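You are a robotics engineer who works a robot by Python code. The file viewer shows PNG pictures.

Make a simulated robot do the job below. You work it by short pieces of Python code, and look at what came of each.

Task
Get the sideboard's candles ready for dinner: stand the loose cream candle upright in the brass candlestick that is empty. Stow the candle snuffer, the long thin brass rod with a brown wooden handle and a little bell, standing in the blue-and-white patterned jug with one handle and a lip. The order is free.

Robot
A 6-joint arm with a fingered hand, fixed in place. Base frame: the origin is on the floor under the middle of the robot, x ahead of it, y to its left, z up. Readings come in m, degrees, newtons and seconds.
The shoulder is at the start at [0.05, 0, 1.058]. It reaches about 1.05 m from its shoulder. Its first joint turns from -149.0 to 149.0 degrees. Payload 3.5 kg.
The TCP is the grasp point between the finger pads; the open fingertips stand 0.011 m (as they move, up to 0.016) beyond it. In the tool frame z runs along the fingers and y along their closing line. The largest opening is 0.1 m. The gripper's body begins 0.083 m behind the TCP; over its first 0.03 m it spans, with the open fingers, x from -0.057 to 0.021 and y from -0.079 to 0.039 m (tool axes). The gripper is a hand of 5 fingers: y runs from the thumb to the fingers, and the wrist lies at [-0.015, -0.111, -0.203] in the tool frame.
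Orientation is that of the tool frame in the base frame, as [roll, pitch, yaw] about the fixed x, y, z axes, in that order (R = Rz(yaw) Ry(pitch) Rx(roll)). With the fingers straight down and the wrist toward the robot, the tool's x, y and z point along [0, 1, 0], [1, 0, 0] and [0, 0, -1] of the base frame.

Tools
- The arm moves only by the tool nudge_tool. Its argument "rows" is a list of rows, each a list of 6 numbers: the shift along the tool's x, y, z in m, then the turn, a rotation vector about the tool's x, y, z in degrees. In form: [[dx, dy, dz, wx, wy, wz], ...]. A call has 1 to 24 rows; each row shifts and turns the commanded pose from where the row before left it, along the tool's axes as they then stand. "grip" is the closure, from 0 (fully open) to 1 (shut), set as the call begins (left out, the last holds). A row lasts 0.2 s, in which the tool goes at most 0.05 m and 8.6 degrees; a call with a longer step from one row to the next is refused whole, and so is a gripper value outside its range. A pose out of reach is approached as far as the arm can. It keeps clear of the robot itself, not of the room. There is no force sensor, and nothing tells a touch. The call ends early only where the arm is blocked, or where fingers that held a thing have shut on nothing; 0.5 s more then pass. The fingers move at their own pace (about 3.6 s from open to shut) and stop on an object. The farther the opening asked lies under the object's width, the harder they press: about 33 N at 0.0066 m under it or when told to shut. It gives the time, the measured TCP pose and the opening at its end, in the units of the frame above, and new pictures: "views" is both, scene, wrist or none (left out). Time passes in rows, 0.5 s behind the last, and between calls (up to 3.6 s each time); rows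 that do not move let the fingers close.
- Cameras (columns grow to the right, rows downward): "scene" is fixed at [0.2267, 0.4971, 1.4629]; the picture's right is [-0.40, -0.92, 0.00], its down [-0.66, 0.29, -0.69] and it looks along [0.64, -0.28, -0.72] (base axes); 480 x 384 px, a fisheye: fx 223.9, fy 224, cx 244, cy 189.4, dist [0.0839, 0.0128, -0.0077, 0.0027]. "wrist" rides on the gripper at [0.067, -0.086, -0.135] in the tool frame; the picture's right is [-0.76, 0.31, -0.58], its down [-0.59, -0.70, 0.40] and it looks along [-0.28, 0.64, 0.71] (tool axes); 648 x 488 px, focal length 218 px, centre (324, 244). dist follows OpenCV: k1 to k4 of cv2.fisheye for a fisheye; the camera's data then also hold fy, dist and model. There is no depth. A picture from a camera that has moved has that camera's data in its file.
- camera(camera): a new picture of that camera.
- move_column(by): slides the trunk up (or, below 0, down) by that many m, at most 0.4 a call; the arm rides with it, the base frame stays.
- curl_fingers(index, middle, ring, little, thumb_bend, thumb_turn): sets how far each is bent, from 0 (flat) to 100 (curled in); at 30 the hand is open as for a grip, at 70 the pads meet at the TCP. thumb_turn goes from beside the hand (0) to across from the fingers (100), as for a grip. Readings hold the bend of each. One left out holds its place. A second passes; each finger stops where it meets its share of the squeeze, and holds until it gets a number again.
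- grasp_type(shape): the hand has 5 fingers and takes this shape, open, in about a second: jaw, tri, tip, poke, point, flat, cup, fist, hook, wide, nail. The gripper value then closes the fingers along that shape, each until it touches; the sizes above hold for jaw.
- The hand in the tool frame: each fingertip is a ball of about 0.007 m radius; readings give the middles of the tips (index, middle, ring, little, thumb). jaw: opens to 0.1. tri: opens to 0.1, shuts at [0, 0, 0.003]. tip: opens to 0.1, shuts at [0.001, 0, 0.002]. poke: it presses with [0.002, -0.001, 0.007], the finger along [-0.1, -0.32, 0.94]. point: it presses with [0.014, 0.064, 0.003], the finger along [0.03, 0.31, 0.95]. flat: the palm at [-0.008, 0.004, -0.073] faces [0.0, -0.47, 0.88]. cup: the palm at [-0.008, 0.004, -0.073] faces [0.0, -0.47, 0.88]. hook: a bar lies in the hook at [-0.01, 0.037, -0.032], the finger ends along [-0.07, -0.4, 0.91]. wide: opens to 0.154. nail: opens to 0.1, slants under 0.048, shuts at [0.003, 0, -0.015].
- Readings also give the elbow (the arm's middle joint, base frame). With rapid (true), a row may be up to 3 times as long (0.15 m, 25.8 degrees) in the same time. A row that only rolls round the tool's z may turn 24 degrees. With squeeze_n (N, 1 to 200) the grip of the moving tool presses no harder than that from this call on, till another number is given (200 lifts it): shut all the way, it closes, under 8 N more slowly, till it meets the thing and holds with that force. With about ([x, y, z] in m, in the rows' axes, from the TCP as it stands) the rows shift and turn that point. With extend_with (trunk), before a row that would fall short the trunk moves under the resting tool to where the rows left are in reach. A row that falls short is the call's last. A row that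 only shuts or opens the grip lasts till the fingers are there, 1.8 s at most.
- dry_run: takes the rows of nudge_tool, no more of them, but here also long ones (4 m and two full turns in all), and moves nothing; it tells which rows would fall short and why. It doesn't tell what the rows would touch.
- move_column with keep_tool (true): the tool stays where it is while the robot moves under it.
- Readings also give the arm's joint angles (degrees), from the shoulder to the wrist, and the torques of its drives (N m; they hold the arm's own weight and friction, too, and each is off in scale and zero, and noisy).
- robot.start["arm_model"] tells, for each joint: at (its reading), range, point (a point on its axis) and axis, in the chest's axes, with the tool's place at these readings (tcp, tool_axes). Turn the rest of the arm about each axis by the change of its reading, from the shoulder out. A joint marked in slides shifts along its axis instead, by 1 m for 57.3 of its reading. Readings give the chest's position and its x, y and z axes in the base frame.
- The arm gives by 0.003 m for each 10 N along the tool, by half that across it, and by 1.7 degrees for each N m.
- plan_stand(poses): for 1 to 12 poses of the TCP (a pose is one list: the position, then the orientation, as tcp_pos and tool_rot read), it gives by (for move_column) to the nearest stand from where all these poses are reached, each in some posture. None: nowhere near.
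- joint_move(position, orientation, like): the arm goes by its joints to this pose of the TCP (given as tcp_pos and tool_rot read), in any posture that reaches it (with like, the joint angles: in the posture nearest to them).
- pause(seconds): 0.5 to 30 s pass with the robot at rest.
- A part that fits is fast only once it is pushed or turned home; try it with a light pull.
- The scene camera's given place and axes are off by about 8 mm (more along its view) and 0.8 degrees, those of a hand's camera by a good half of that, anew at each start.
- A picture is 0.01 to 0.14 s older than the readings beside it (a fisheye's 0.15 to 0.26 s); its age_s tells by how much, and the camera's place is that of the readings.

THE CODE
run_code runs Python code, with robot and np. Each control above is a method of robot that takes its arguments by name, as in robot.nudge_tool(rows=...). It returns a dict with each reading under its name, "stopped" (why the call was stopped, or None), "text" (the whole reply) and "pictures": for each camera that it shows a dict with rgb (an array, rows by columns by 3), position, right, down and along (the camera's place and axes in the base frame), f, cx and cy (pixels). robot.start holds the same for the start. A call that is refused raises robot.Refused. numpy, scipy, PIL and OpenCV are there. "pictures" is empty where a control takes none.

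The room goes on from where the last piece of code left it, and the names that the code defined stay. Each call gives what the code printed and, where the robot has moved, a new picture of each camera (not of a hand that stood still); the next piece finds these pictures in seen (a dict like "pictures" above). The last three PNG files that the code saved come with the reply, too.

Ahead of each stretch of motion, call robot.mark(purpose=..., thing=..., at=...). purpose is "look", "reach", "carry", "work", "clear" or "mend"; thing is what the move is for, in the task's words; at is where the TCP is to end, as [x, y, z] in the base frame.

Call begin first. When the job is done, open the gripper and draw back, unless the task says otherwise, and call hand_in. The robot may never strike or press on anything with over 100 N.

Request:
begin()

```text
The code runs in /workdir/runs/start0.
t: 0.0
tcp_pos: [0.6151, -0.0692, 1.2042]
tool_rot: [180.0, 0.0, 90.0]
opening: 0.0997
shape: jaw
bend: [30.0, 30.0, 30.0, 30.0, 30.0, 98.0]
fingertips: [[0.0064, 0.0553, -0.0002], [-0.0113, 0.0572, 0.0038], [-0.0276, 0.0568, -0.0001], [-0.0432, 0.0537, -0.0203], [-0.0003, -0.0581, 0.0031]]
joint angles: [10.5, 127.0, 0.0, 5.6, 6.3, -90.5, -8.4]
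joint torques: [0.32, 14.16, -0.22, 17.74, 0.11, 0.87, -0.16]
elbow: [0.4257, -0.071, 1.3457]
trunk travel left (down, up): [-0.553, 0.157]
chest position: [-0.0009, -0.0001, 1.0585]
chest axes: [[1.0, 0.0001, 0.0008], [-0.0001, 1.0, -0.0005], [-0.0008, 0.0005, 1.0]]
at 0 s; pictures: scene, wrist
```

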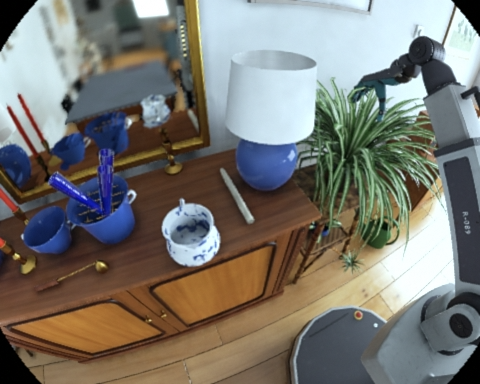

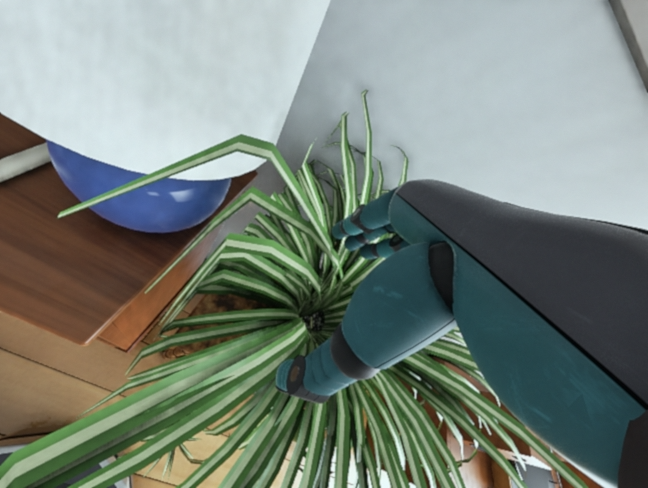

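```python
import cv2, json
from PIL import Image
s=robot.start
for k,v in s.items():
    if k not in('pictures','text'): print(k,v)
for n,p in s['pictures'].items():
    print(n,{k:v for k,v in p.items() if k!='rgb'})
im=s['pictures']['scene']['rgb']
Image.fromarray(im).resize((1440,1152),Image.LANCZOS).save('s.png')
Image.fromarray(im[110:310,0:280]).resize((1680,1200),Image.BICUBIC).save('s2.png')
```

```text
stopped None
t 0.0
tcp_pos [0.6151, -0.0692, 1.2042]
tool_rot [180.0, 0.0, 90.0]
opening 0.0997
shape jaw
bend [30.0, 30.0, 30.0, 30.0, 30.0, 98.0]
fingertips [[0.0064, 0.0553, -0.0002], [-0.0113, 0.0572, 0.0038], [-0.0276, 0.0568, -0.0001], [-0.0432, 0.0537, -0.0203], [-0.0003, -0.0581, 0.0031]]
joint angles [10.5, 127.0, 0.0, 5.6, 6.3, -90.5, -8.4]
joint torques [0.32, 14.16, -0.22, 17.74, 0.11, 0.87, -0.16]
elbow [0.4257, -0.071, 1.3457]
trunk travel left (down, up) [-0.553, 0.157]
chest position [-0.0009, -0.0001, 1.0585]
chest axes [[1.0, 0.0001, 0.0008], [-0.0001, 1.0, -0.0005], [-0.0008, 0.0005, 1.0]]
arm_model {'at': [10.55, 127.04, 0.0, 5.62, 6.34, -90.53, -8.41], 'range': [[-147.0, 147.0], [38.0, 138.0], [0.0, 0.0], [0.0, 19.0], [-164.0, 164.0], [-115.0, 115.0], [-172.0, 172.0]], 'point': [[0.0507, -0.0005, -0.1297], [0.0509, -0.0005, 0.0003], [0.3335, -0.0532, 0.2169], [0.4263, -0.0705, 0.288], [0.4263, -0.0705, 0.288], [0.5048, -0.0852, 0.3481], [0.5439, -0.0851, 0.2962]], 'axis': [[-0.0008, 0.0005, -1.0], [-0.183, -0.9831, -0.0004], [0.0, 0.0, 0.0], [0.7852, -0.1464, 0.6017], [0.7852, -0.1464, 0.6017], [-0.1166, -0.9892, -0.0886], [0.6008, 0.0008, -0.7994]], 'slides': [False, False, False, True, False, False, False], 'tcp': [0.6158, -0.07, 0.1451], 'tool_axes': [[-0.0003, 1.0, 0.0008], [1.0, 0.0003, -0.0012], [-0.0012, 0.0008, -1.0]]}
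scene {'position': array([0.2267, 0.4971, 1.4629]), 'right': array([-0.4017, -0.9158,  0.    ]), 'down': array([-0.659 ,  0.2891, -0.6943]), 'along': array([ 0.6359, -0.2789, -0.7196]), 'f': 223.9, 'cx': 244.0, 'cy': 189.4, 'fy': 224.0, 'dist': array([ 0.0839,  0.0128, -0.0077,  0.0027]), 'model': 'fisheye', 'age_s': 0.225}
wrist {'position': array([ 0.5292, -0.0019,  1.3383]), 'right': array([ 0.3068, -0.7568,  0.5772]), 'down': array([-0.7034, -0.5888, -0.3982]), 'along': array([ 0.6412, -0.2839, -0.713 ]), 'f': 218.3, 'cx': 324.0, 'cy': 244.0, 'age_s': 0.034}
at 0 s; pictures: s.png, s2.png
```

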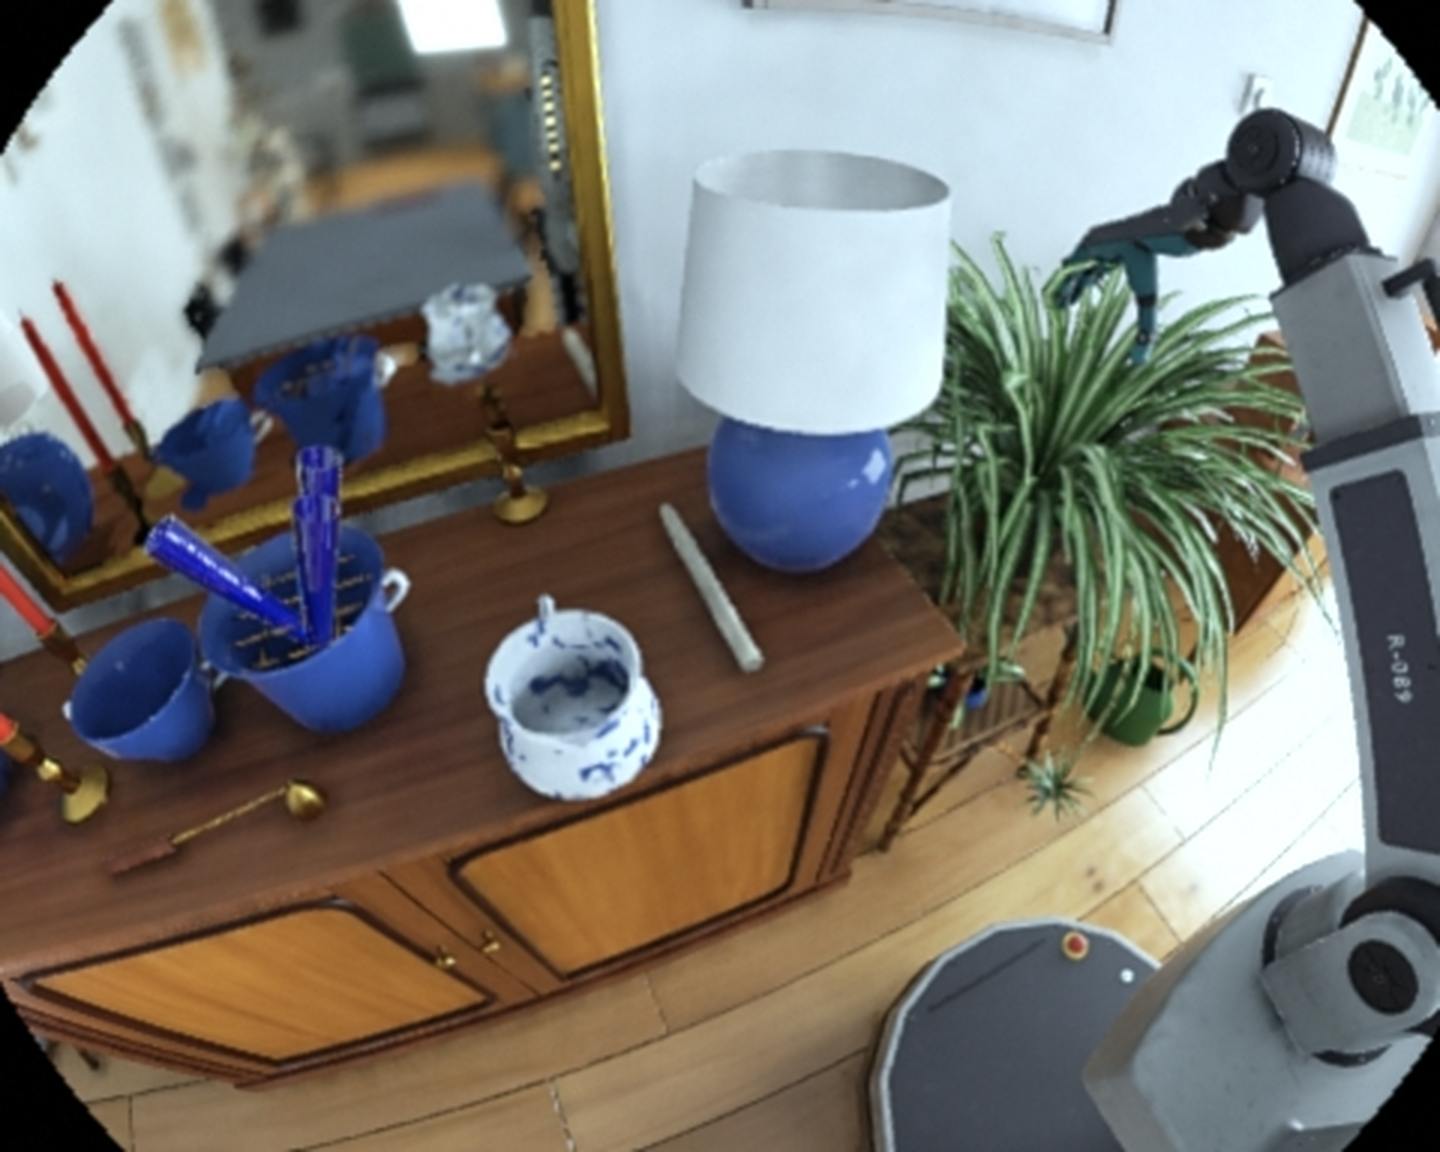

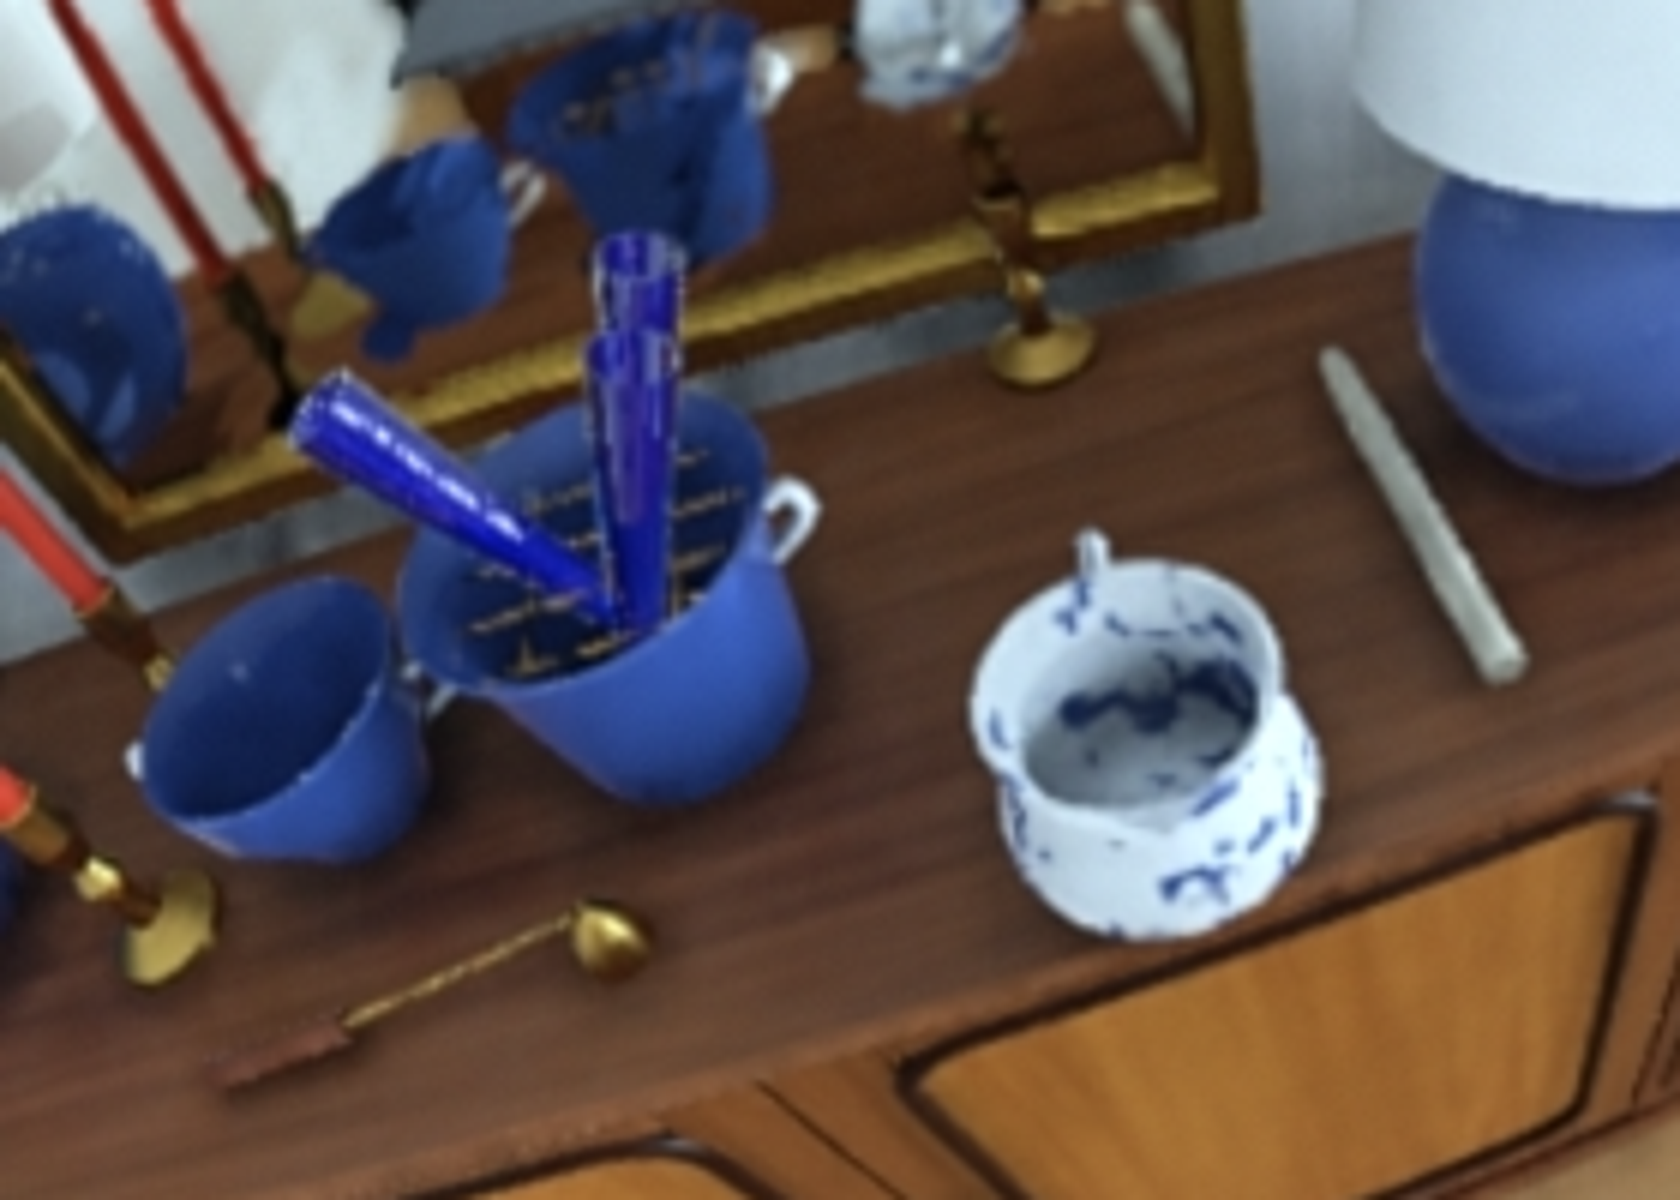

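```python
from scipy.spatial.transform import Rotation as Rot, Slerp
from scipy.optimize import least_squares
np.set_printoptions(precision=4,suppress=True,linewidth=150)
def ray(p,u,v):
    if p.get('model')=='fisheye':
        x=(u-p['cx'])/p['f']; y=(v-p['cy'])/p['fy']
        td=np.hypot(x,y); th=td; k=p['dist']
        for _ in range(30):
            f=th*(1+k[0]*th**2+k[1]*th**4+k[2]*th**6+k[3]*th**8)-td
            df=1+3*k[0]*th**2+5*k[1]*th**4+7*k[2]*th**6+9*k[3]*th**8
            th-=f/df
        d=np.array([np.sin(th)*x/td,np.sin(th)*y/td,np.cos(th)])
    else:
        d=np.array([(u-p['cx'])/p['f'],(v-p['cy'])/p['f'],1.]); d/=np.linalg.norm(d)
    return np.array(p['position']), d[0]*np.array(p['right'])+d[1]*np.array(p['down'])+d[2]*np.array(p['along'])
def proj(p,X):
    X=np.atleast_2d(X)-p['position']
    x,y,z=X@p['right'],X@p['down'],X@p['along']
    if p.get('model')=='fisheye':
        r=np.hypot(x,y); th=np.arctan2(r,z); k=p['dist']
        td=th*(1+k[0]*th**2+k[1]*th**4+k[2]*th**6+k[3]*th**8)
        return np.stack([p['cx']+p['f']*td*x/r,p['cy']+p['fy']*td*y/r],1)
    return np.stack([p['cx']+p['f']*x/z,p['cy']+p['f']*y/z],1)
def onz(p,u,v,z):
    o,d=ray(p,u,v); return o+d*(z-o[2])/d[2]
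def tri(*obs):
    A=np.zeros((3,3));b=np.zeros(3);R=[]
    for p,u,v in obs:
        o,d=ray(p,u,v); d=d/np.linalg.norm(d); M=np.eye(3)-np.outer(d,d);A+=M;b+=M@o;R.append((o,M))
    X=np.linalg.solve(A,b)
    return X,[round(float(np.linalg.norm(M@(X-o))),4) for o,M in R]
def crop(p,x0,y0,x1,y1,sc,name,pts=None,grid=10,gamma=1.0):
    im=p['rgb'] if isinstance(p,dict) else p
    c=im[y0:y1,x0:x1].astype(np.float32)
    c=255*(c/255)**gamma
    c=cv2.resize(c,None,fx=sc,fy=sc,interpolation=cv2.INTER_CUBIC).clip(0,255).astype(np.uint8).copy()
    if grid:
        for x in range((x0//grid+1)*grid,x1,grid):
            X=int((x-x0+.5)*sc); cv2.line(c,(X,0),(X,8),(255,255,0),1); cv2.putText(c,str(x),(X-12,20),0,0.4,(255,255,0),1)
            for y in range((y0//grid+1)*grid,y1,grid):
                cv2.circle(c,(X,int((y-y0+.5)*sc)),1,(0,255,0),-1)
        for y in range((y0//grid+1)*grid,y1,grid):
            Y=int((y-y0+.5)*sc); cv2.line(c,(0,Y),(8,Y),(255,255,0),1); cv2.putText(c,str(y),(10,Y+4),0,0.4,(255,255,0),1)
    if pts is not None:
        for u,v in pts:
            if abs(u)<5000 and abs(v)<5000: cv2.circle(c,(int((u-x0+.5)*sc),int((v-y0+.5)*sc)),2,(255,0,255),-1)
    Image.fromarray(c).save(name)
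def avg(cam,n=8):
    ps=[robot.camera(camera=cam)['pictures'][cam] for _ in range(n)]
    p=dict(ps[-1]); p['rgb']=np.mean([q['rgb'].astype(np.float32) for q in ps],0); return p
S0=avg('scene',6); W0=s['pictures']['wrist']
print(np.abs(S0['rgb']-s['pictures']['scene']['rgb']).mean())
crop(S0,140,100,340,280,7,'a.png',gamma=0.8)
crop(W0,0,80,300,380,4,'b.png',grid=20,gamma=0.8)
print(tri((S0,320.5,216),(W0,85,345)))
```

```text
0.680036
(array([0.5256, 0.082 , 0.8755]), [0.0029, 0.0029])
at 0 s; pictures: a.png, b.png
```

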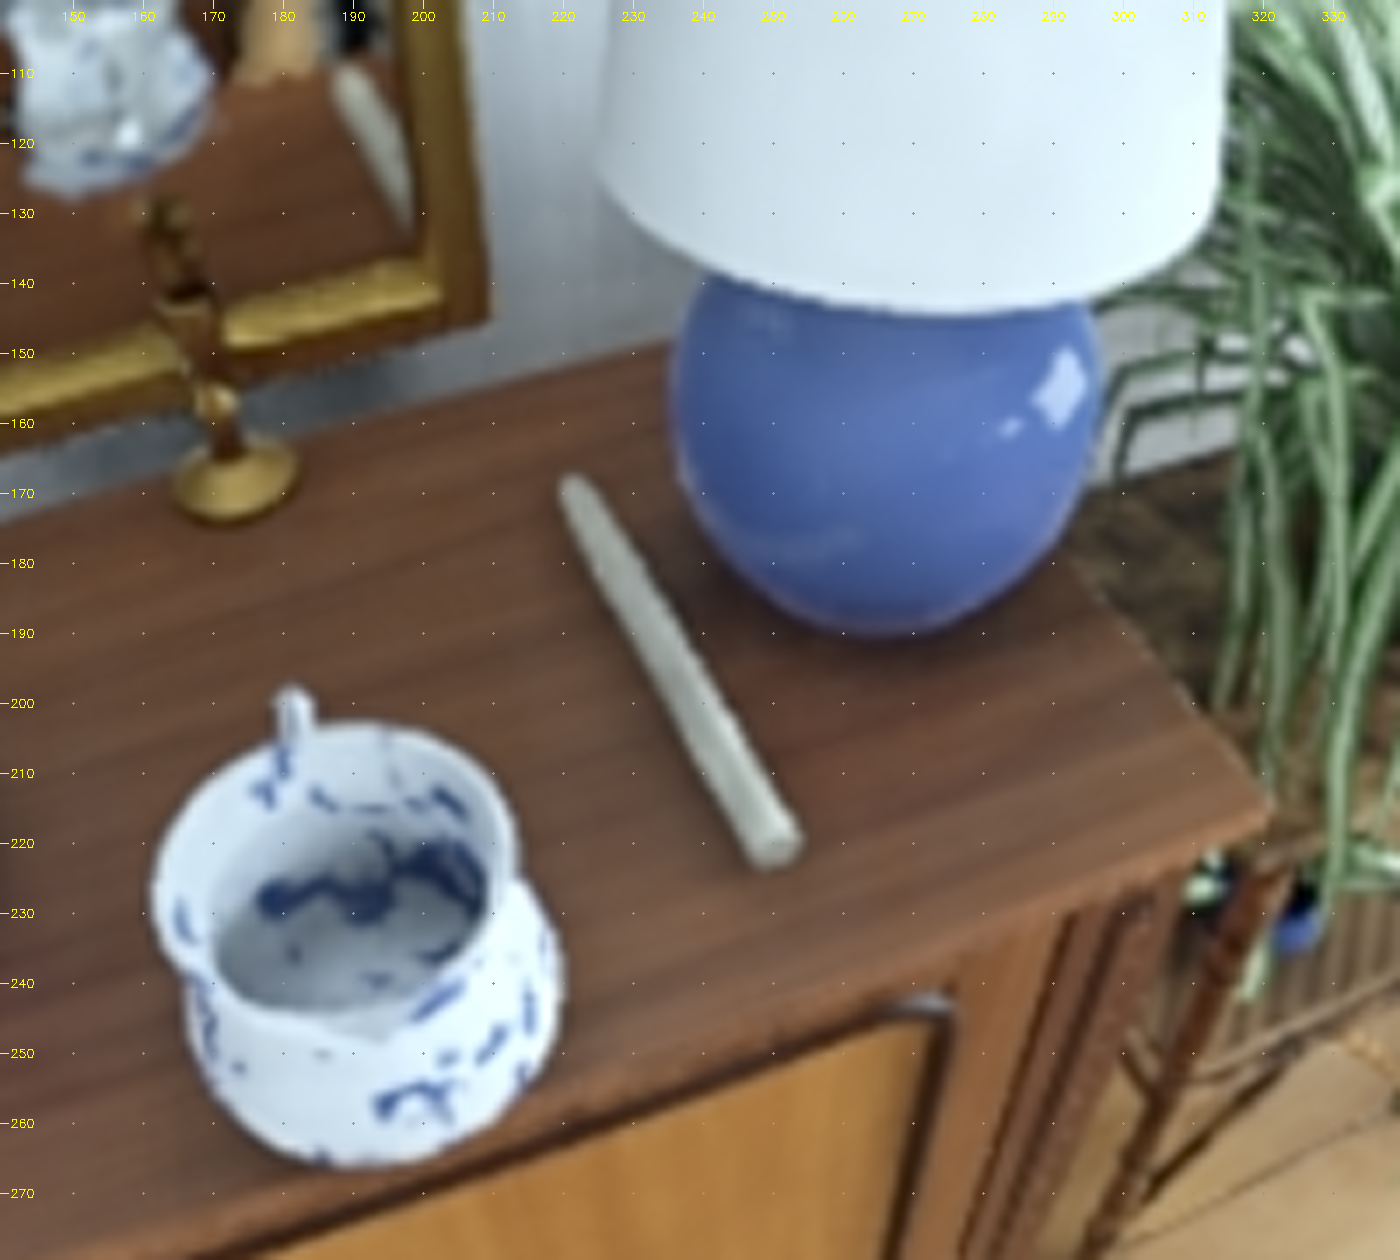

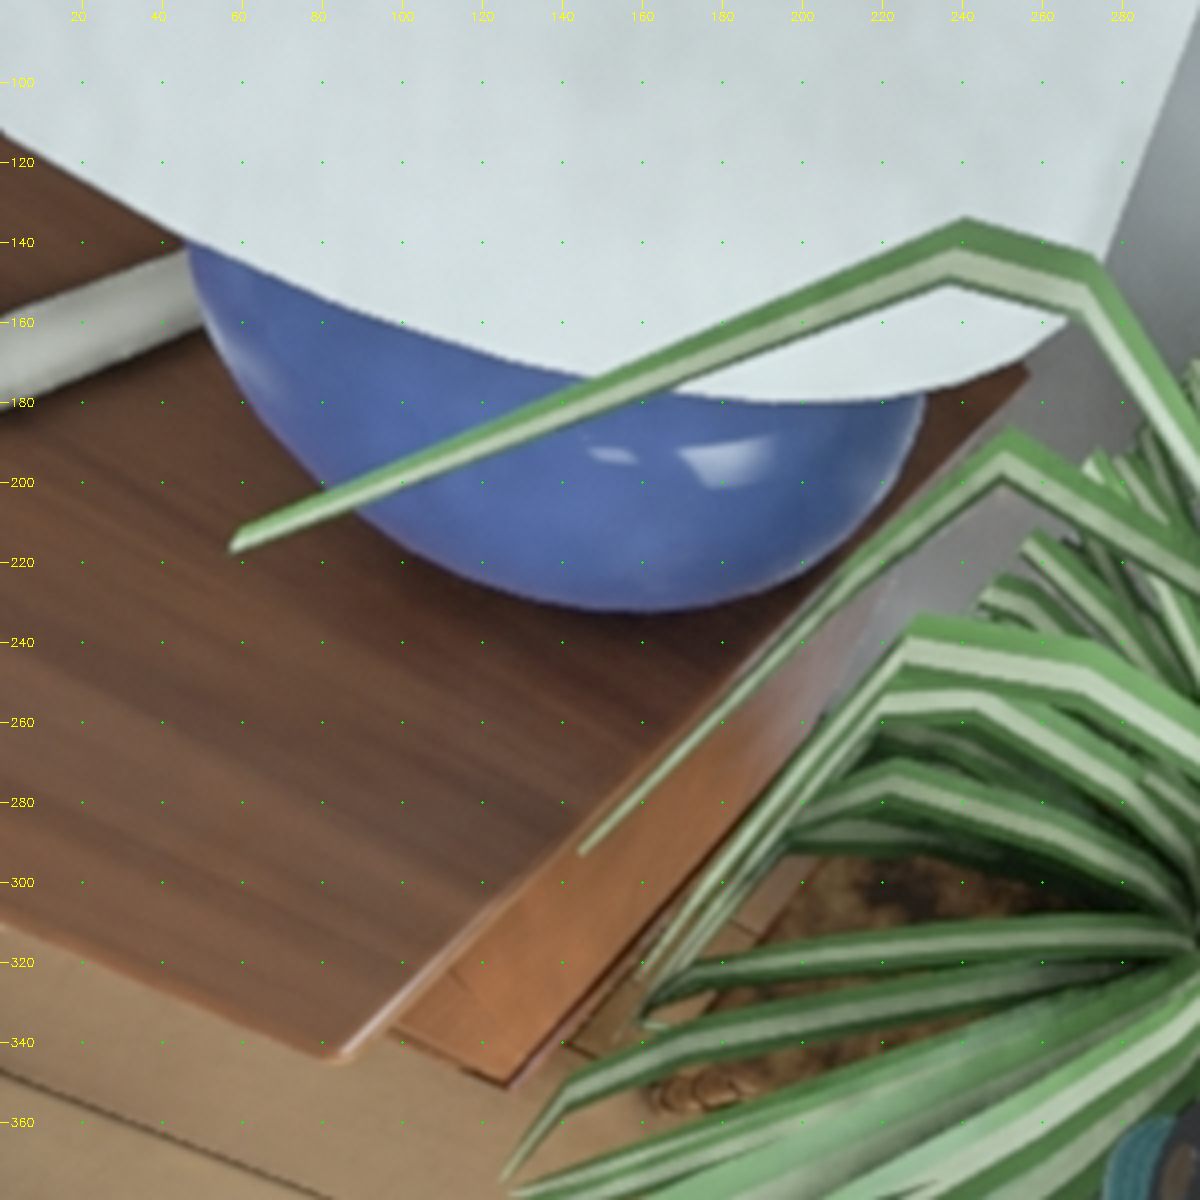

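```python
print(tri((S0,321,215),(W0,84,344)))
Z=0.875
for n,(u,v,z) in dict(corner=(321,215,Z),front1=(250,241,Z),front2=(130,287,Z),front3=(10,321,Z),back1=(235,149,Z),back2=(142,174,Z),back3=(2,220,Z),side=(293,180,Z),
   cbase=(250.3,220.5,Z+.011),ctip=(221,168.5,Z+.008),stick=(173,168,Z+.005),lamp=(265,176,Z),jugb=(194,242,Z+.03),bell=(101,266,Z+.015),rod0=(95,262,Z+.015),h0=(57,281,Z+.007),h1=(36,289,Z+.007),
   red1=(28,264,Z+.005),bigpot=(110,222,Z),smallpot=(52,238,Z)).items():
    print(n,onz(S0,u,v,z))
for n,(u,v,z) in dict(corner=(84,344,Z),back=(256,172,Z),front=(0,311,Z),c0=(0,170,Z+.011),c1=(47,151,Z+.011)).items():
    print('w',n,onz(W0,u,v,z))
# candlestick top along vertical
b=onz(S0,173,168,Z+.005)
for h in (0.08,.1,.11,.12,.13,.14): print(h,proj(S0,[b[0],b[1],Z+h]))
crop(S0,210,30,340,200,7,'a.png',gamma=1.5)
crop(S0,150,115,195,180,18,'b.png',grid=5,gamma=0.7)
crop(S0,0,230,130,310,11,'c.png',grid=5,gamma=0.7)
```

```text
(array([0.5257, 0.0824, 0.8815]), [0.0023, 0.0023])
corner [0.5312 0.0788 0.875 ]
front1 [0.5408 0.3396 0.875 ]
front2 [0.5278 0.7122 0.875 ]
front3 [0.524  1.1405 0.875 ]
back1 [0.9917 0.2054 0.875 ]
back2 [0.9971 0.6206 0.875 ]
back3 [1.0012 1.3135 0.875 ]
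side [0.7165 0.0762 0.875 ]
cbase [0.603  0.3102 0.886 ]
ctip [0.8816 0.3097 0.883 ]
stick [0.9708 0.4893 0.88  ]
lamp [0.7797 0.1655 0.875 ]
jugb [0.5847 0.4976 0.905 ]
bell [0.6144 0.7901 0.89  ]
rod0 [0.6347 0.81   0.89  ]
h0 [0.6134 0.9522 0.882 ]
h1 [0.6063 1.0345 0.882 ]
red1 [0.7141 1.088  0.88  ]
bigpot [0.7893 0.7608 0.875 ]
smallpot [0.8013 0.9995 0.875 ]
w corner [0.5237 0.0824 0.875 ]
w back [1.0023 0.087  0.875 ]
w front [0.521  0.1785 0.875 ]
w c0 [0.663  0.3256 0.886 ]
w c1 [0.7247 0.3268 0.886 ]
0.08 [[168.9828 153.3857]]
0.1 [[167.8668 149.2248]]
0.11 [[167.3015 147.1005]]
0.12 [[166.7313 144.9464]]
0.13 [[166.1564 142.7624]]
0.14 [[165.5768 140.5481]]
at 0 s; pictures: a.png, b.png, c.png
```

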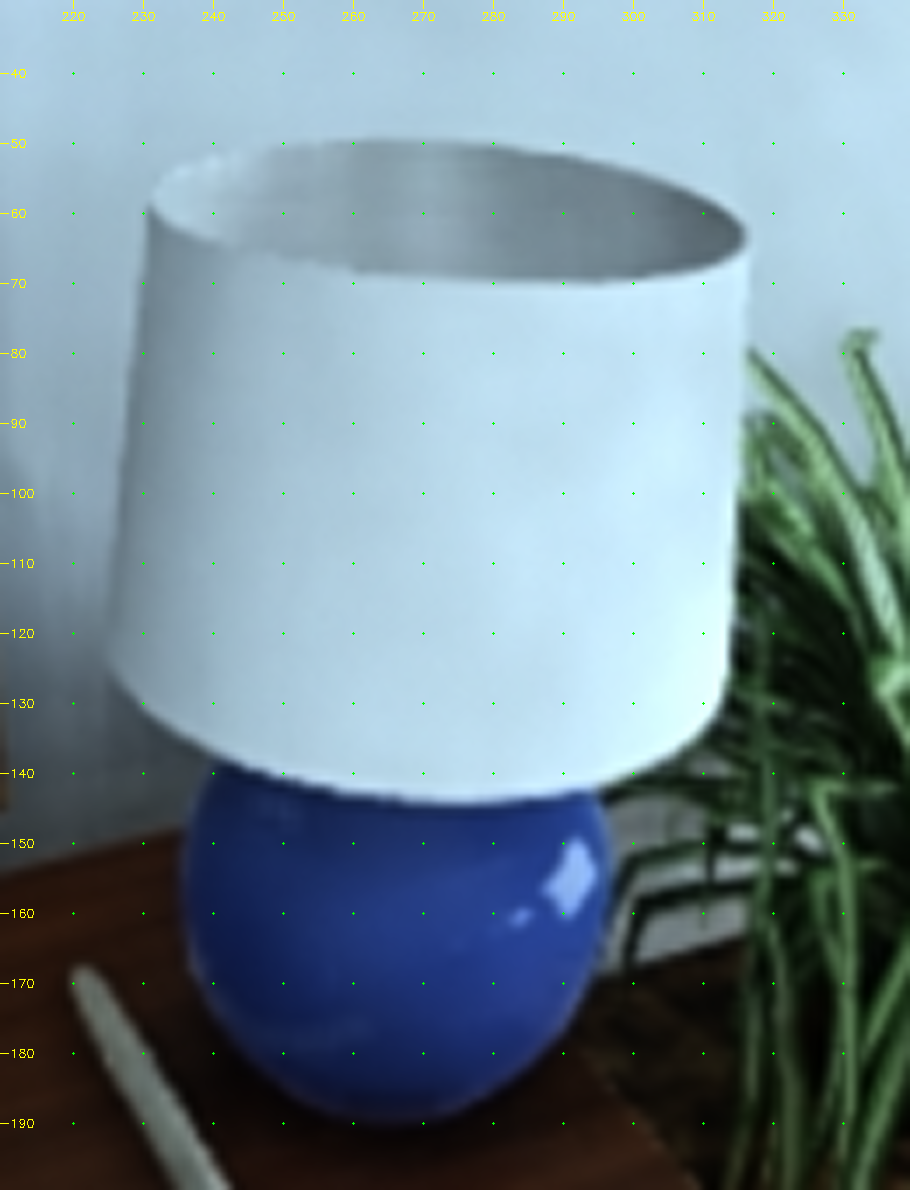

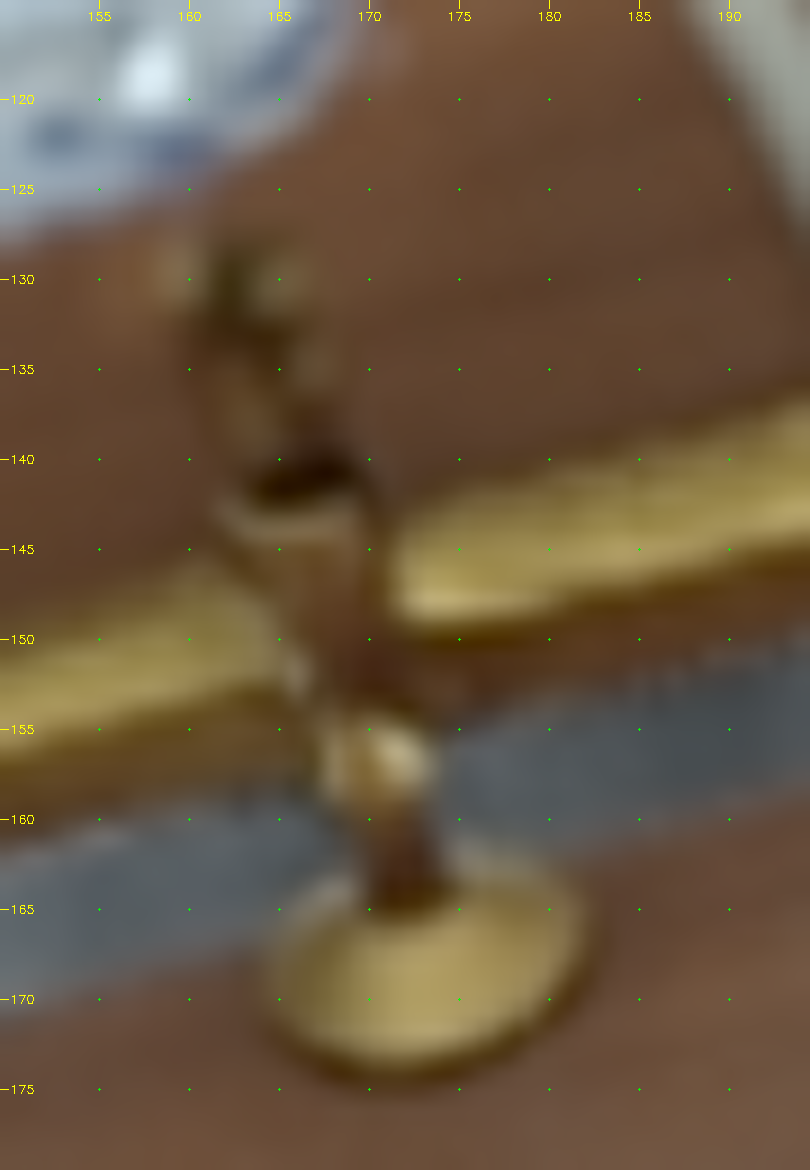

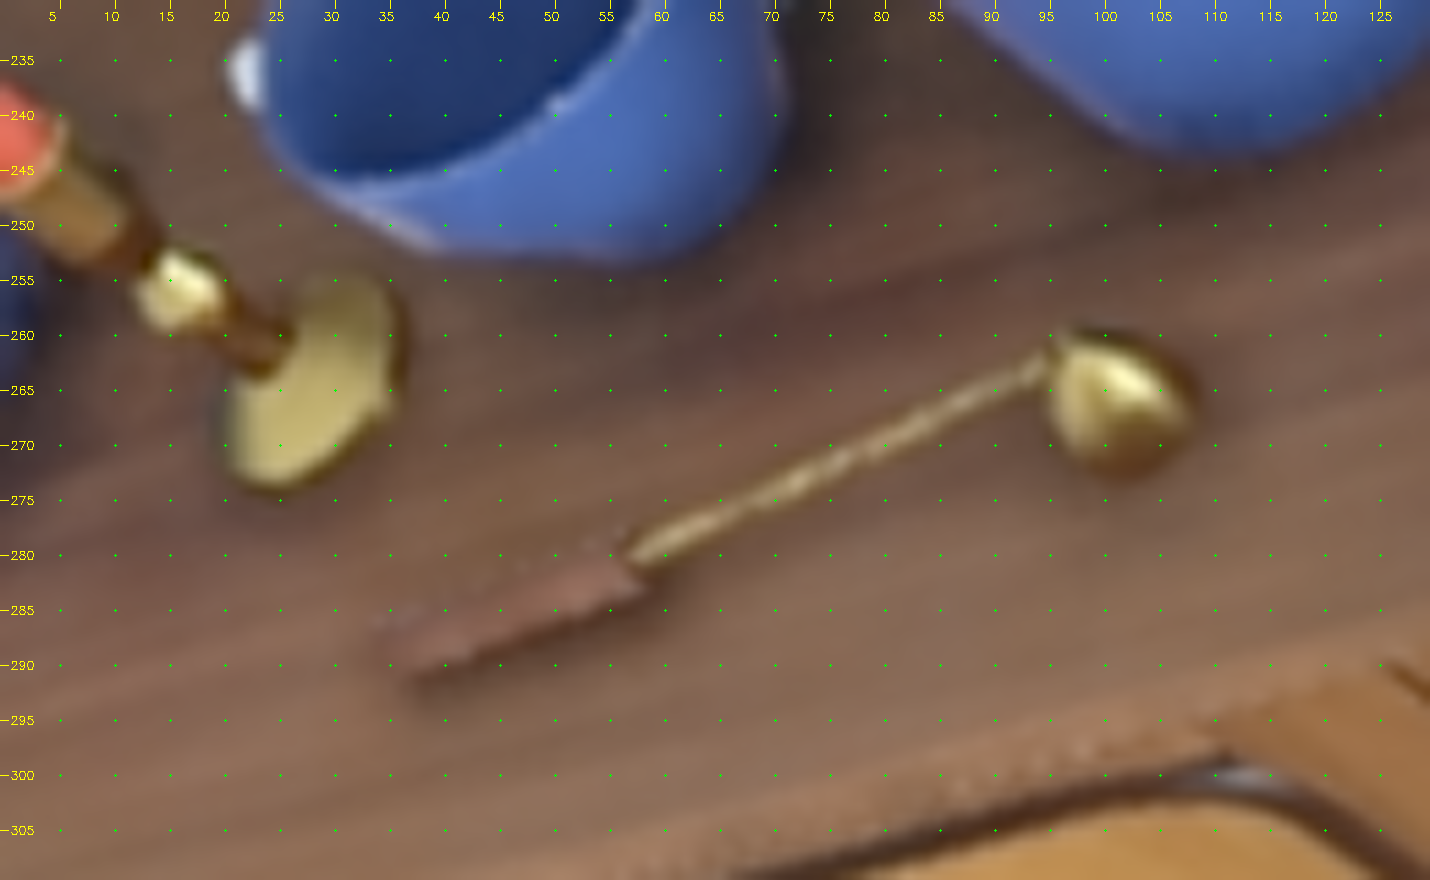

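```python
def circ_res(p,pts,c,z,r):
    return [np.linalg.norm(onz(p,u,v,z)[:2]-c)-r for u,v in pts]
def circle(c,z,r,n=60):
    a=np.linspace(0,2*np.pi,n,endpoint=False); return np.stack([c[0]+r*np.cos(a),c[1]+r*np.sin(a),np.full(n,z)],1)
def pixres(p,pts,c,z,r):
    q=proj(p,circle(c,z,r,3000)); return [np.min(np.linalg.norm(q-np.array(x),axis=1)) for x in pts]
sb=[(225.3,125),(230,131),(240,137.5),(250,141.3),(262,143.7),(275,144.5),(290,143),(300,140),(310,134),(313.3,128)]
wb=[(0,112),(20,124),(46,139),(90,158),(140,173),(200,180.5),(230,177.5),(255,170),(266,160)]
st=[(230.7,59),(240,64.5),(260,68),(280,69.7),(300,69.5),(312,67),(316,63),(310,57.5),(290,51.5),(270,49.5),(250,50.3),(238,53)]
f=lambda x: np.r_[circ_res(S0,sb,x[:2],x[2],x[3]),circ_res(W0,wb,x[:2],x[2],x[3]),0.4*np.array(circ_res(S0,st,x[:2],x[4],x[5]))]
r=least_squares(f,[.77,.17,1.12,.14,1.33,.12]); print(r.x,np.abs(r.fun).max()); LAMP=r.x
jr=[(161.3,227),(163,218),(170,209.5),(180,204.5),(191,202.7),(202,205),(210,212),(213.3,221),(211,233),(204,242),(178,245.5),(166,238.5)]
for z in (0.98,1.0,1.02,1.04):
    r=least_squares(lambda x:circ_res(S0,jr,x[:2],z,x[2]),[.58,.5,.06]); print(z,r.x)
jb=[(166,243),(169,253),(176,261),(190,266),(203,263.5),(213,256),(219.5,243),(218.5,232),(214,225)]
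for z in (0.89,.91,.93):
    r=least_squares(lambda x:circ_res(S0,jb,x[:2],z,x[2]),[.58,.5,.06]); print('b',z,r.x)
AM=s['arm_model']
def fk(q,chz=1.0585):
    T=np.eye(4); Ts=[]
    for i in range(7):
        a=np.array(AM['axis'][i]);p=np.array(AM['point'][i]);d=q[i]-AM['at'][i];M=np.eye(4)
        if np.linalg.norm(a)>0:
            a=a/np.linalg.norm(a)
            if AM['slides'][i]: M[:3,3]=a*d/57.3
            else:
                R=Rot.from_rotvec(a*np.radians(d)).as_matrix();M[:3,:3]=R;M[:3,3]=p-R@p
        T=T@M;Ts.append(T.copy())
    C=np.array(s['chest axes']).T; c=np.array([-0.0009,-0.0001,chz])
    P=c+C@(T@np.r_[AM['tcp'],1])[:3]; R=C@T[:3,:3]@np.array(AM['tool_axes']).T
    Wc=c+C@(Ts[4]@np.r_[AM['point'][5],1])[:3]; F=c+C@(Ts[5]@np.r_[AM['point'][6],1])[:3]; Sh=c+C@np.array(AM['point'][1])
    return P,R,Wc,F,Sh
lo=np.array([r[0] for r in AM['range']]);hi=np.array([r[1] for r in AM['range']]);idx=[0,1,3,4,5,6]
def ik(P,R,q0,chz=1.0585):
    def f(x):
        q=np.zeros(7);q[idx]=x;p,r=fk(q,chz)[:2]
        return np.r_[(p-P)*10,Rot.from_matrix(r@R.T).as_rotvec()]
    r=least_squares(f,np.array(q0,float)[idx],method='lm');q=np.zeros(7);q[idx]=r.x;return q
q0=np.array(AM['at']);P,R,Wc,F,Sh=fk(q0);print(P,Wc,F,Sh,np.linalg.norm(Wc-Sh))
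d=(Wc-Sh)/np.linalg.norm(Wc-Sh); side=np.cross([0,0,1],d);side/=np.linalg.norm(side);up=np.cross(d,side)
pts=[P,Wc,F,Sh]+[P+R@np.array(t) for t in s['fingertips']]
for k in (0.1,0.2,0.3):
    for a in(-1,1):
        for b in (-1,1): pts.append(Wc-d*k+a*0.04*side+b*0.04*up)
crop(S0,330,20,480,220,6,'a.png',pts=proj(S0,np.array(pts)),gamma=.8)
```

```text
[0.7627 0.1776 1.1318 0.1376 1.3175 0.1112] 0.001482977653338824
0.98 [0.5997 0.4989 0.072 ]
1.0 [0.5842 0.4988 0.0691]
1.02 [0.5688 0.4987 0.0661]
1.04 [0.5534 0.4987 0.0631]
b 0.89 [0.6001 0.499  0.0813]
b 0.91 [0.5871 0.4989 0.0785]
b 0.93 [0.574  0.4988 0.0756]
[ 0.6148 -0.07    1.2041] [ 0.5036 -0.0851  1.407 ] [ 0.5428 -0.085   1.3552] [ 0.05   -0.0006  1.0588] 0.5780695678461875
at 0 s; pictures: a.png
```

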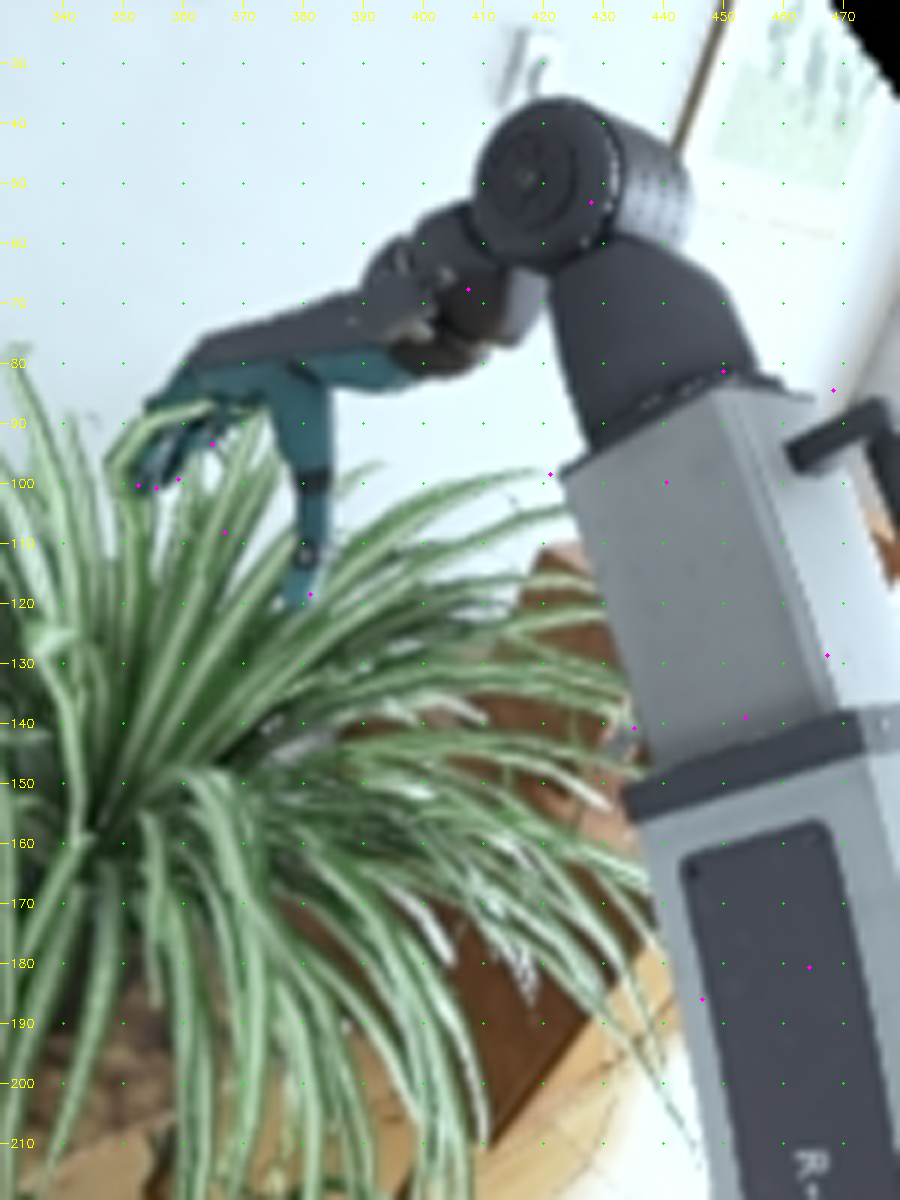

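```python
ls=[(240.5,139),(236.5,147),(235.3,156),(236.5,167),(241,176),(250,185.5),(265,190),(279,186.5),(289,177),(295,165),(297,155),(294,144)]
lw=[(46,141),(50,160),(62,181),(90,208),(120,226),(160,232.5),(195,225),(215,210),(228,190),(230.5,179)]
def ellres(p,pts,c,a,b):
    out=[]
    for u,v in pts:
        o,d=ray(p,u,v);sc=np.array([1,1,a/b]);o=(o-c)*sc;d=d*sc;d/=np.linalg.norm(d)
        out.append(np.linalg.norm(o-d*(o@d))-a)
    return out
r=least_squares(lambda x:np.r_[ellres(S0,ls,x[:3],x[3],x[4]),ellres(W0,lw,x[:3],x[3],x[4])],[.76,.18,.99,.1,.11]);print(r.x,np.abs(r.fun).max());LB=r.x
Z=0.885
def Rm(rpy): return Rot.from_euler('xyz',rpy,degrees=True).as_matrix()
def rpy(R): return Rot.from_matrix(R).as_euler('xyz',degrees=True)
def rv(v): return Rot.from_rotvec(np.radians(v)).as_matrix()
def seg(a,b,r,n=5,r2=None):
    r2=r if r2 is None else r2
    return [np.r_[np.array(a)*(1-t)+np.array(b)*t,r*(1-t)+r2*t] for t in np.linspace(0,1,n)]
def hand_sph(op):
    h=op/2+0.007;S={}
    F=[]
    for xt,xm,zt in ((.006,.012,.003),(-.011,-.008,.006),(-.028,-.028,.002),(-.043,-.046,-.015)):
        m=(xm,.027,-.069);p=((xt+xm)/2,.027+.55*h,-.03);t=(xt,h,zt)
        F+=seg(m,p,.013,4,.009)+seg(p,t,.009,4,.007)
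    S['fing']=F
    S['thumb']=seg((0,-.035,-.09),(0,-.028-.55*h,-.04),.02,4,.011)+seg((0,-.028-.55*h,-.04),(0,-h,.005),.011,4,.007)
    S['palm']=sum([seg((x,.022,-.075),(x*.8,-.045,-.112),.018,5,.022) for x in(.004,-.018,-.04)],[])
    S['wrist']=seg((-.015,-.055,-.13),(-.015,-.111,-.203),.033,5,.038)+[np.r_[-.015,-.111,-.203,.05]]
    S['cam']=seg((.07,-.092,-.142),(.02,-.08,-.155),.025,3,.02)
    return {k:np.array(v) for k,v in S.items()}
def cyl_d(X,c,z0,z1,r0,r1=None):
    r1=r0 if r1 is None else r1
    t=np.clip((X[:,2]-z0)/(z1-z0),0,1);dr=np.linalg.norm(X[:,:2]-c,axis=1)-(r0+(r1-r0)*t);dz=np.maximum(z0-X[:,2],X[:,2]-z1)
    return np.where((dr>0)&(dz>0),np.hypot(dr,dz),np.maximum(dr,dz))
JUG=np.array([.575,.499]);JZ=1.015;STK=np.array([.958,.489])
OBS=dict(shade=lambda X:cyl_d(X,LAMP[:2],LAMP[2],LAMP[4],LAMP[3],LAMP[5]),
 lamp=lambda X:np.linalg.norm((X-LB[:3])*[1,1,LB[3]/LB[4]],axis=1)-LB[3],
 jug=lambda X:np.minimum(cyl_d(X,JUG,Z,JZ,.078,.07),cyl_d(X,JUG+[.085,0],Z,JZ+.01,.02)),
 wall=lambda X:1.0-X[:,0],
 pot=lambda X:np.minimum(cyl_d(X,np.array([.78,.76]),Z,1.06,.08,.115),cyl_d(X,np.array([.78,.76]),1.06,1.22,.12)),
 pot2=lambda X:cyl_d(X,np.array([.79,.99]),Z,1.02,.06,.09),
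 red=lambda X:cyl_d(X,np.array([.706,1.078]),Z,1.3,.04,.015),
 top=lambda X:np.maximum.reduce([X[:,2]-Z,.525-X[:,0],.08-X[:,1]]))
def clear(P,R,q,chz,op,extra=None):
    S={k:np.c_[v[:,:3]@R.T+P,v[:,3]] for k,v in {**hand_sph(op),**(extra or {})}.items()}
    _,_,Wc,F,Sh=fk(q,chz);d=(Wc-Sh)/np.linalg.norm(Wc-Sh);sd=np.cross([0,0,1],d);sd/=np.linalg.norm(sd);up=np.cross(d,sd)
    S['boom']=np.array(seg(Wc-d*.03,Wc-d*.1,.04,4)+sum([seg(Wc-d*.1+.035*(a*sd+b*up),Wc-d*.45+.035*(a*sd+b*up),.005,15) for a in(-1,1) for b in (-1,1)],[]))
    out=[(round(float((f(v[:,:3])-v[:,3]).min()),3),k,n) for k,v in S.items() for n,f in OBS.items()]
    return sorted(out)
for gx in (.66,.68,.70,.72):
  for roll,pit in ((0,0),(-8,0),(8,0),(0,10),(0,-10)):
    R=Rm([180,0,0])@rv([roll,0,0])@rv([0,pit,0]);P=np.array([gx,.315,Z+.016])
    q=ik(P,R,[-35,90,15,-30,-105,-100],1.15);print(gx,roll,pit,q.round(0),[c for c in clear(P,R,q,1.15,.04) if c[2]!='top'][:4])
```

```text
[0.763  0.1787 0.9815 0.1079 0.1168] 0.003651044614725943
Traceback (most recent call last):
  File "code5", line 52, in <module>
    q=ik(P,R,[-35,90,15,-30,-105,-100],1.15);print(gx,roll,pit,q.round(0),[c for c in clear(P,R,q,1.15,.04) if c[2]!='top'][:4])
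  File "code4", line 39, in ik
    r=least_squares(f,np.array(q0,float)[idx],method='lm');q=np.zeros(7);q[idx]=r.x;return q
                      ~~~~~~~~~~~~~~~~~~^^^^^
IndexError: index 6 is out of bounds for axis 0 with size 6
at 0 s; pictures: none, as the robot has not moved
```

```python
for gx in (.66,.68,.70,.72):
  for roll,pit in ((0,0),(-8,0),(8,0),(0,10),(0,-10)):
    R=Rm([180,0,0])@rv([roll,0,0])@rv([0,pit,0]);P=np.array([gx,.315,Z+.016])
    q=ik(P,R,[-35,90,0,15,-30,-105,-100],1.15);print(gx,roll,pit,q.round(0),[c for c in clear(P,R,q,1.15,.04) if c[2]!='top'][:4])
```

```text
0.66 0 0 [ -36.   86.    0.   15.  -31. -107. -238.] [(0.021, 'fing', 'lamp'), (0.025, 'palm', 'lamp'), (0.039, 'wrist', 'jug'), (0.056, 'boom', 'jug')]
0.66 -8 0 [ -37.   85.    0.   16.  -37. -112. -238.] [(0.017, 'wrist', 'jug'), (0.026, 'fing', 'lamp'), (0.034, 'palm', 'lamp'), (0.035, 'boom', 'jug')]
0.66 8 0 [ -34.   87.    0.   14.  -24. -103. -239.] [(0.015, 'fing', 'lamp'), (0.018, 'palm', 'lamp'), (0.059, 'wrist', 'jug'), (0.061, 'thumb', 'lamp')]
0.66 0 10 [ -37.   86.    0.   13.  -35. -101. -232.] [(0.026, 'wrist', 'jug'), (0.027, 'fing', 'lamp'), (0.034, 'palm', 'lamp'), (0.048, 'boom', 'jug')]
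0.66 0 -10 [ -34.   86.    0.   16.  -27. -114. -244.] [(0.015, 'fing', 'lamp'), (0.017, 'palm', 'lamp'), (0.046, 'wrist', 'jug'), (0.062, 'boom', 'jug')]
0.68 0 0 [ -35.   86.    0.   15.  -31. -107. -239.] [(0.009, 'fing', 'lamp'), (0.013, 'palm', 'lamp'), (0.045, 'wrist', 'jug'), (0.06, 'boom', 'jug')]
0.68 -8 0 [ -36.   85.    0.   16.  -38. -111. -239.] [(0.014, 'fing', 'lamp'), (0.017, 'wrist', 'jug'), (0.022, 'palm', 'lamp'), (0.037, 'boom', 'jug')]
0.68 8 0 [ -33.   87.    0.   14.  -25. -103. -239.] [(0.003, 'fing', 'lamp'), (0.005, 'palm', 'lamp'), (0.051, 'thumb', 'lamp'), (0.053, 'wrist', 'shade')]
0.68 0 10 [ -36.   86.    0.   14.  -35. -101. -232.] [(0.014, 'fing', 'lamp'), (0.021, 'palm', 'lamp'), (0.032, 'wrist', 'jug'), (0.049, 'boom', 'jug')]
0.68 0 -10 [ -33.   87.    0.   17.  -28. -113. -245.] [(0.004, 'fing', 'lamp'), (0.006, 'palm', 'lamp'), (0.051, 'wrist', 'jug'), (0.056, 'thumb', 'lamp')]
0.7 0 0 [ -34.   87.    0.   16.  -31. -107. -240.] [(-0.001, 'fing', 'lamp'), (0.003, 'palm', 'lamp'), (0.048, 'wrist', 'jug'), (0.055, 'thumb', 'lamp')]
0.7 -8 0 [ -36.   85.    0.   17.  -38. -111. -240.] [(0.003, 'fing', 'lamp'), (0.012, 'palm', 'lamp'), (0.019, 'wrist', 'jug'), (0.037, 'boom', 'jug')]
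0.7 8 0 [ -32.   87.    0.   15.  -25. -103. -240.] [(-0.008, 'fing', 'lamp'), (-0.006, 'palm', 'lamp'), (0.043, 'thumb', 'lamp'), (0.046, 'wrist', 'shade')]
0.7 0 10 [ -35.   86.    0.   15.  -35. -100. -233.] [(0.003, 'fing', 'lamp'), (0.009, 'palm', 'lamp'), (0.04, 'wrist', 'jug'), (0.052, 'boom', 'jug')]
0.7 0 -10 [ -32.   87.    0.   18.  -28. -113. -246.] [(-0.004, 'fing', 'lamp'), (-0.002, 'palm', 'lamp'), (0.05, 'thumb', 'lamp'), (0.057, 'boom', 'shade')]
0.72 0 0 [ -33.   87.    0.   17.  -32. -106. -241.] [(-0.008, 'fing', 'lamp'), (-0.005, 'palm', 'lamp'), (0.049, 'thumb', 'lamp'), (0.053, 'wrist', 'jug')]
0.72 -8 0 [ -35.   85.    0.   18.  -38. -110. -241.] [(-0.004, 'fing', 'lamp'), (0.005, 'palm', 'lamp'), (0.026, 'wrist', 'jug'), (0.039, 'boom', 'jug')]
0.72 8 0 [ -31.   88.    0.   16.  -25. -102. -241.] [(-0.015, 'fing', 'lamp'), (-0.014, 'palm', 'lamp'), (0.037, 'thumb', 'lamp'), (0.04, 'wrist', 'shade')]
0.72 0 10 [ -35.   86.    0.   16.  -36. -100. -234.] [(-0.006, 'fing', 'lamp'), (-0.0, 'palm', 'lamp'), (0.041, 'wrist', 'jug'), (0.053, 'thumb', 'lamp')]
0.72 0 -10 [ -32.   87.    0.   19.  -28. -113. -247.] [(-0.01, 'fing', 'lamp'), (-0.008, 'palm', 'lamp'), (0.046, 'thumb', 'lamp'), (0.048, 'boom', 'shade')]
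at 0 s; pictures: none, as the robot has not moved
```

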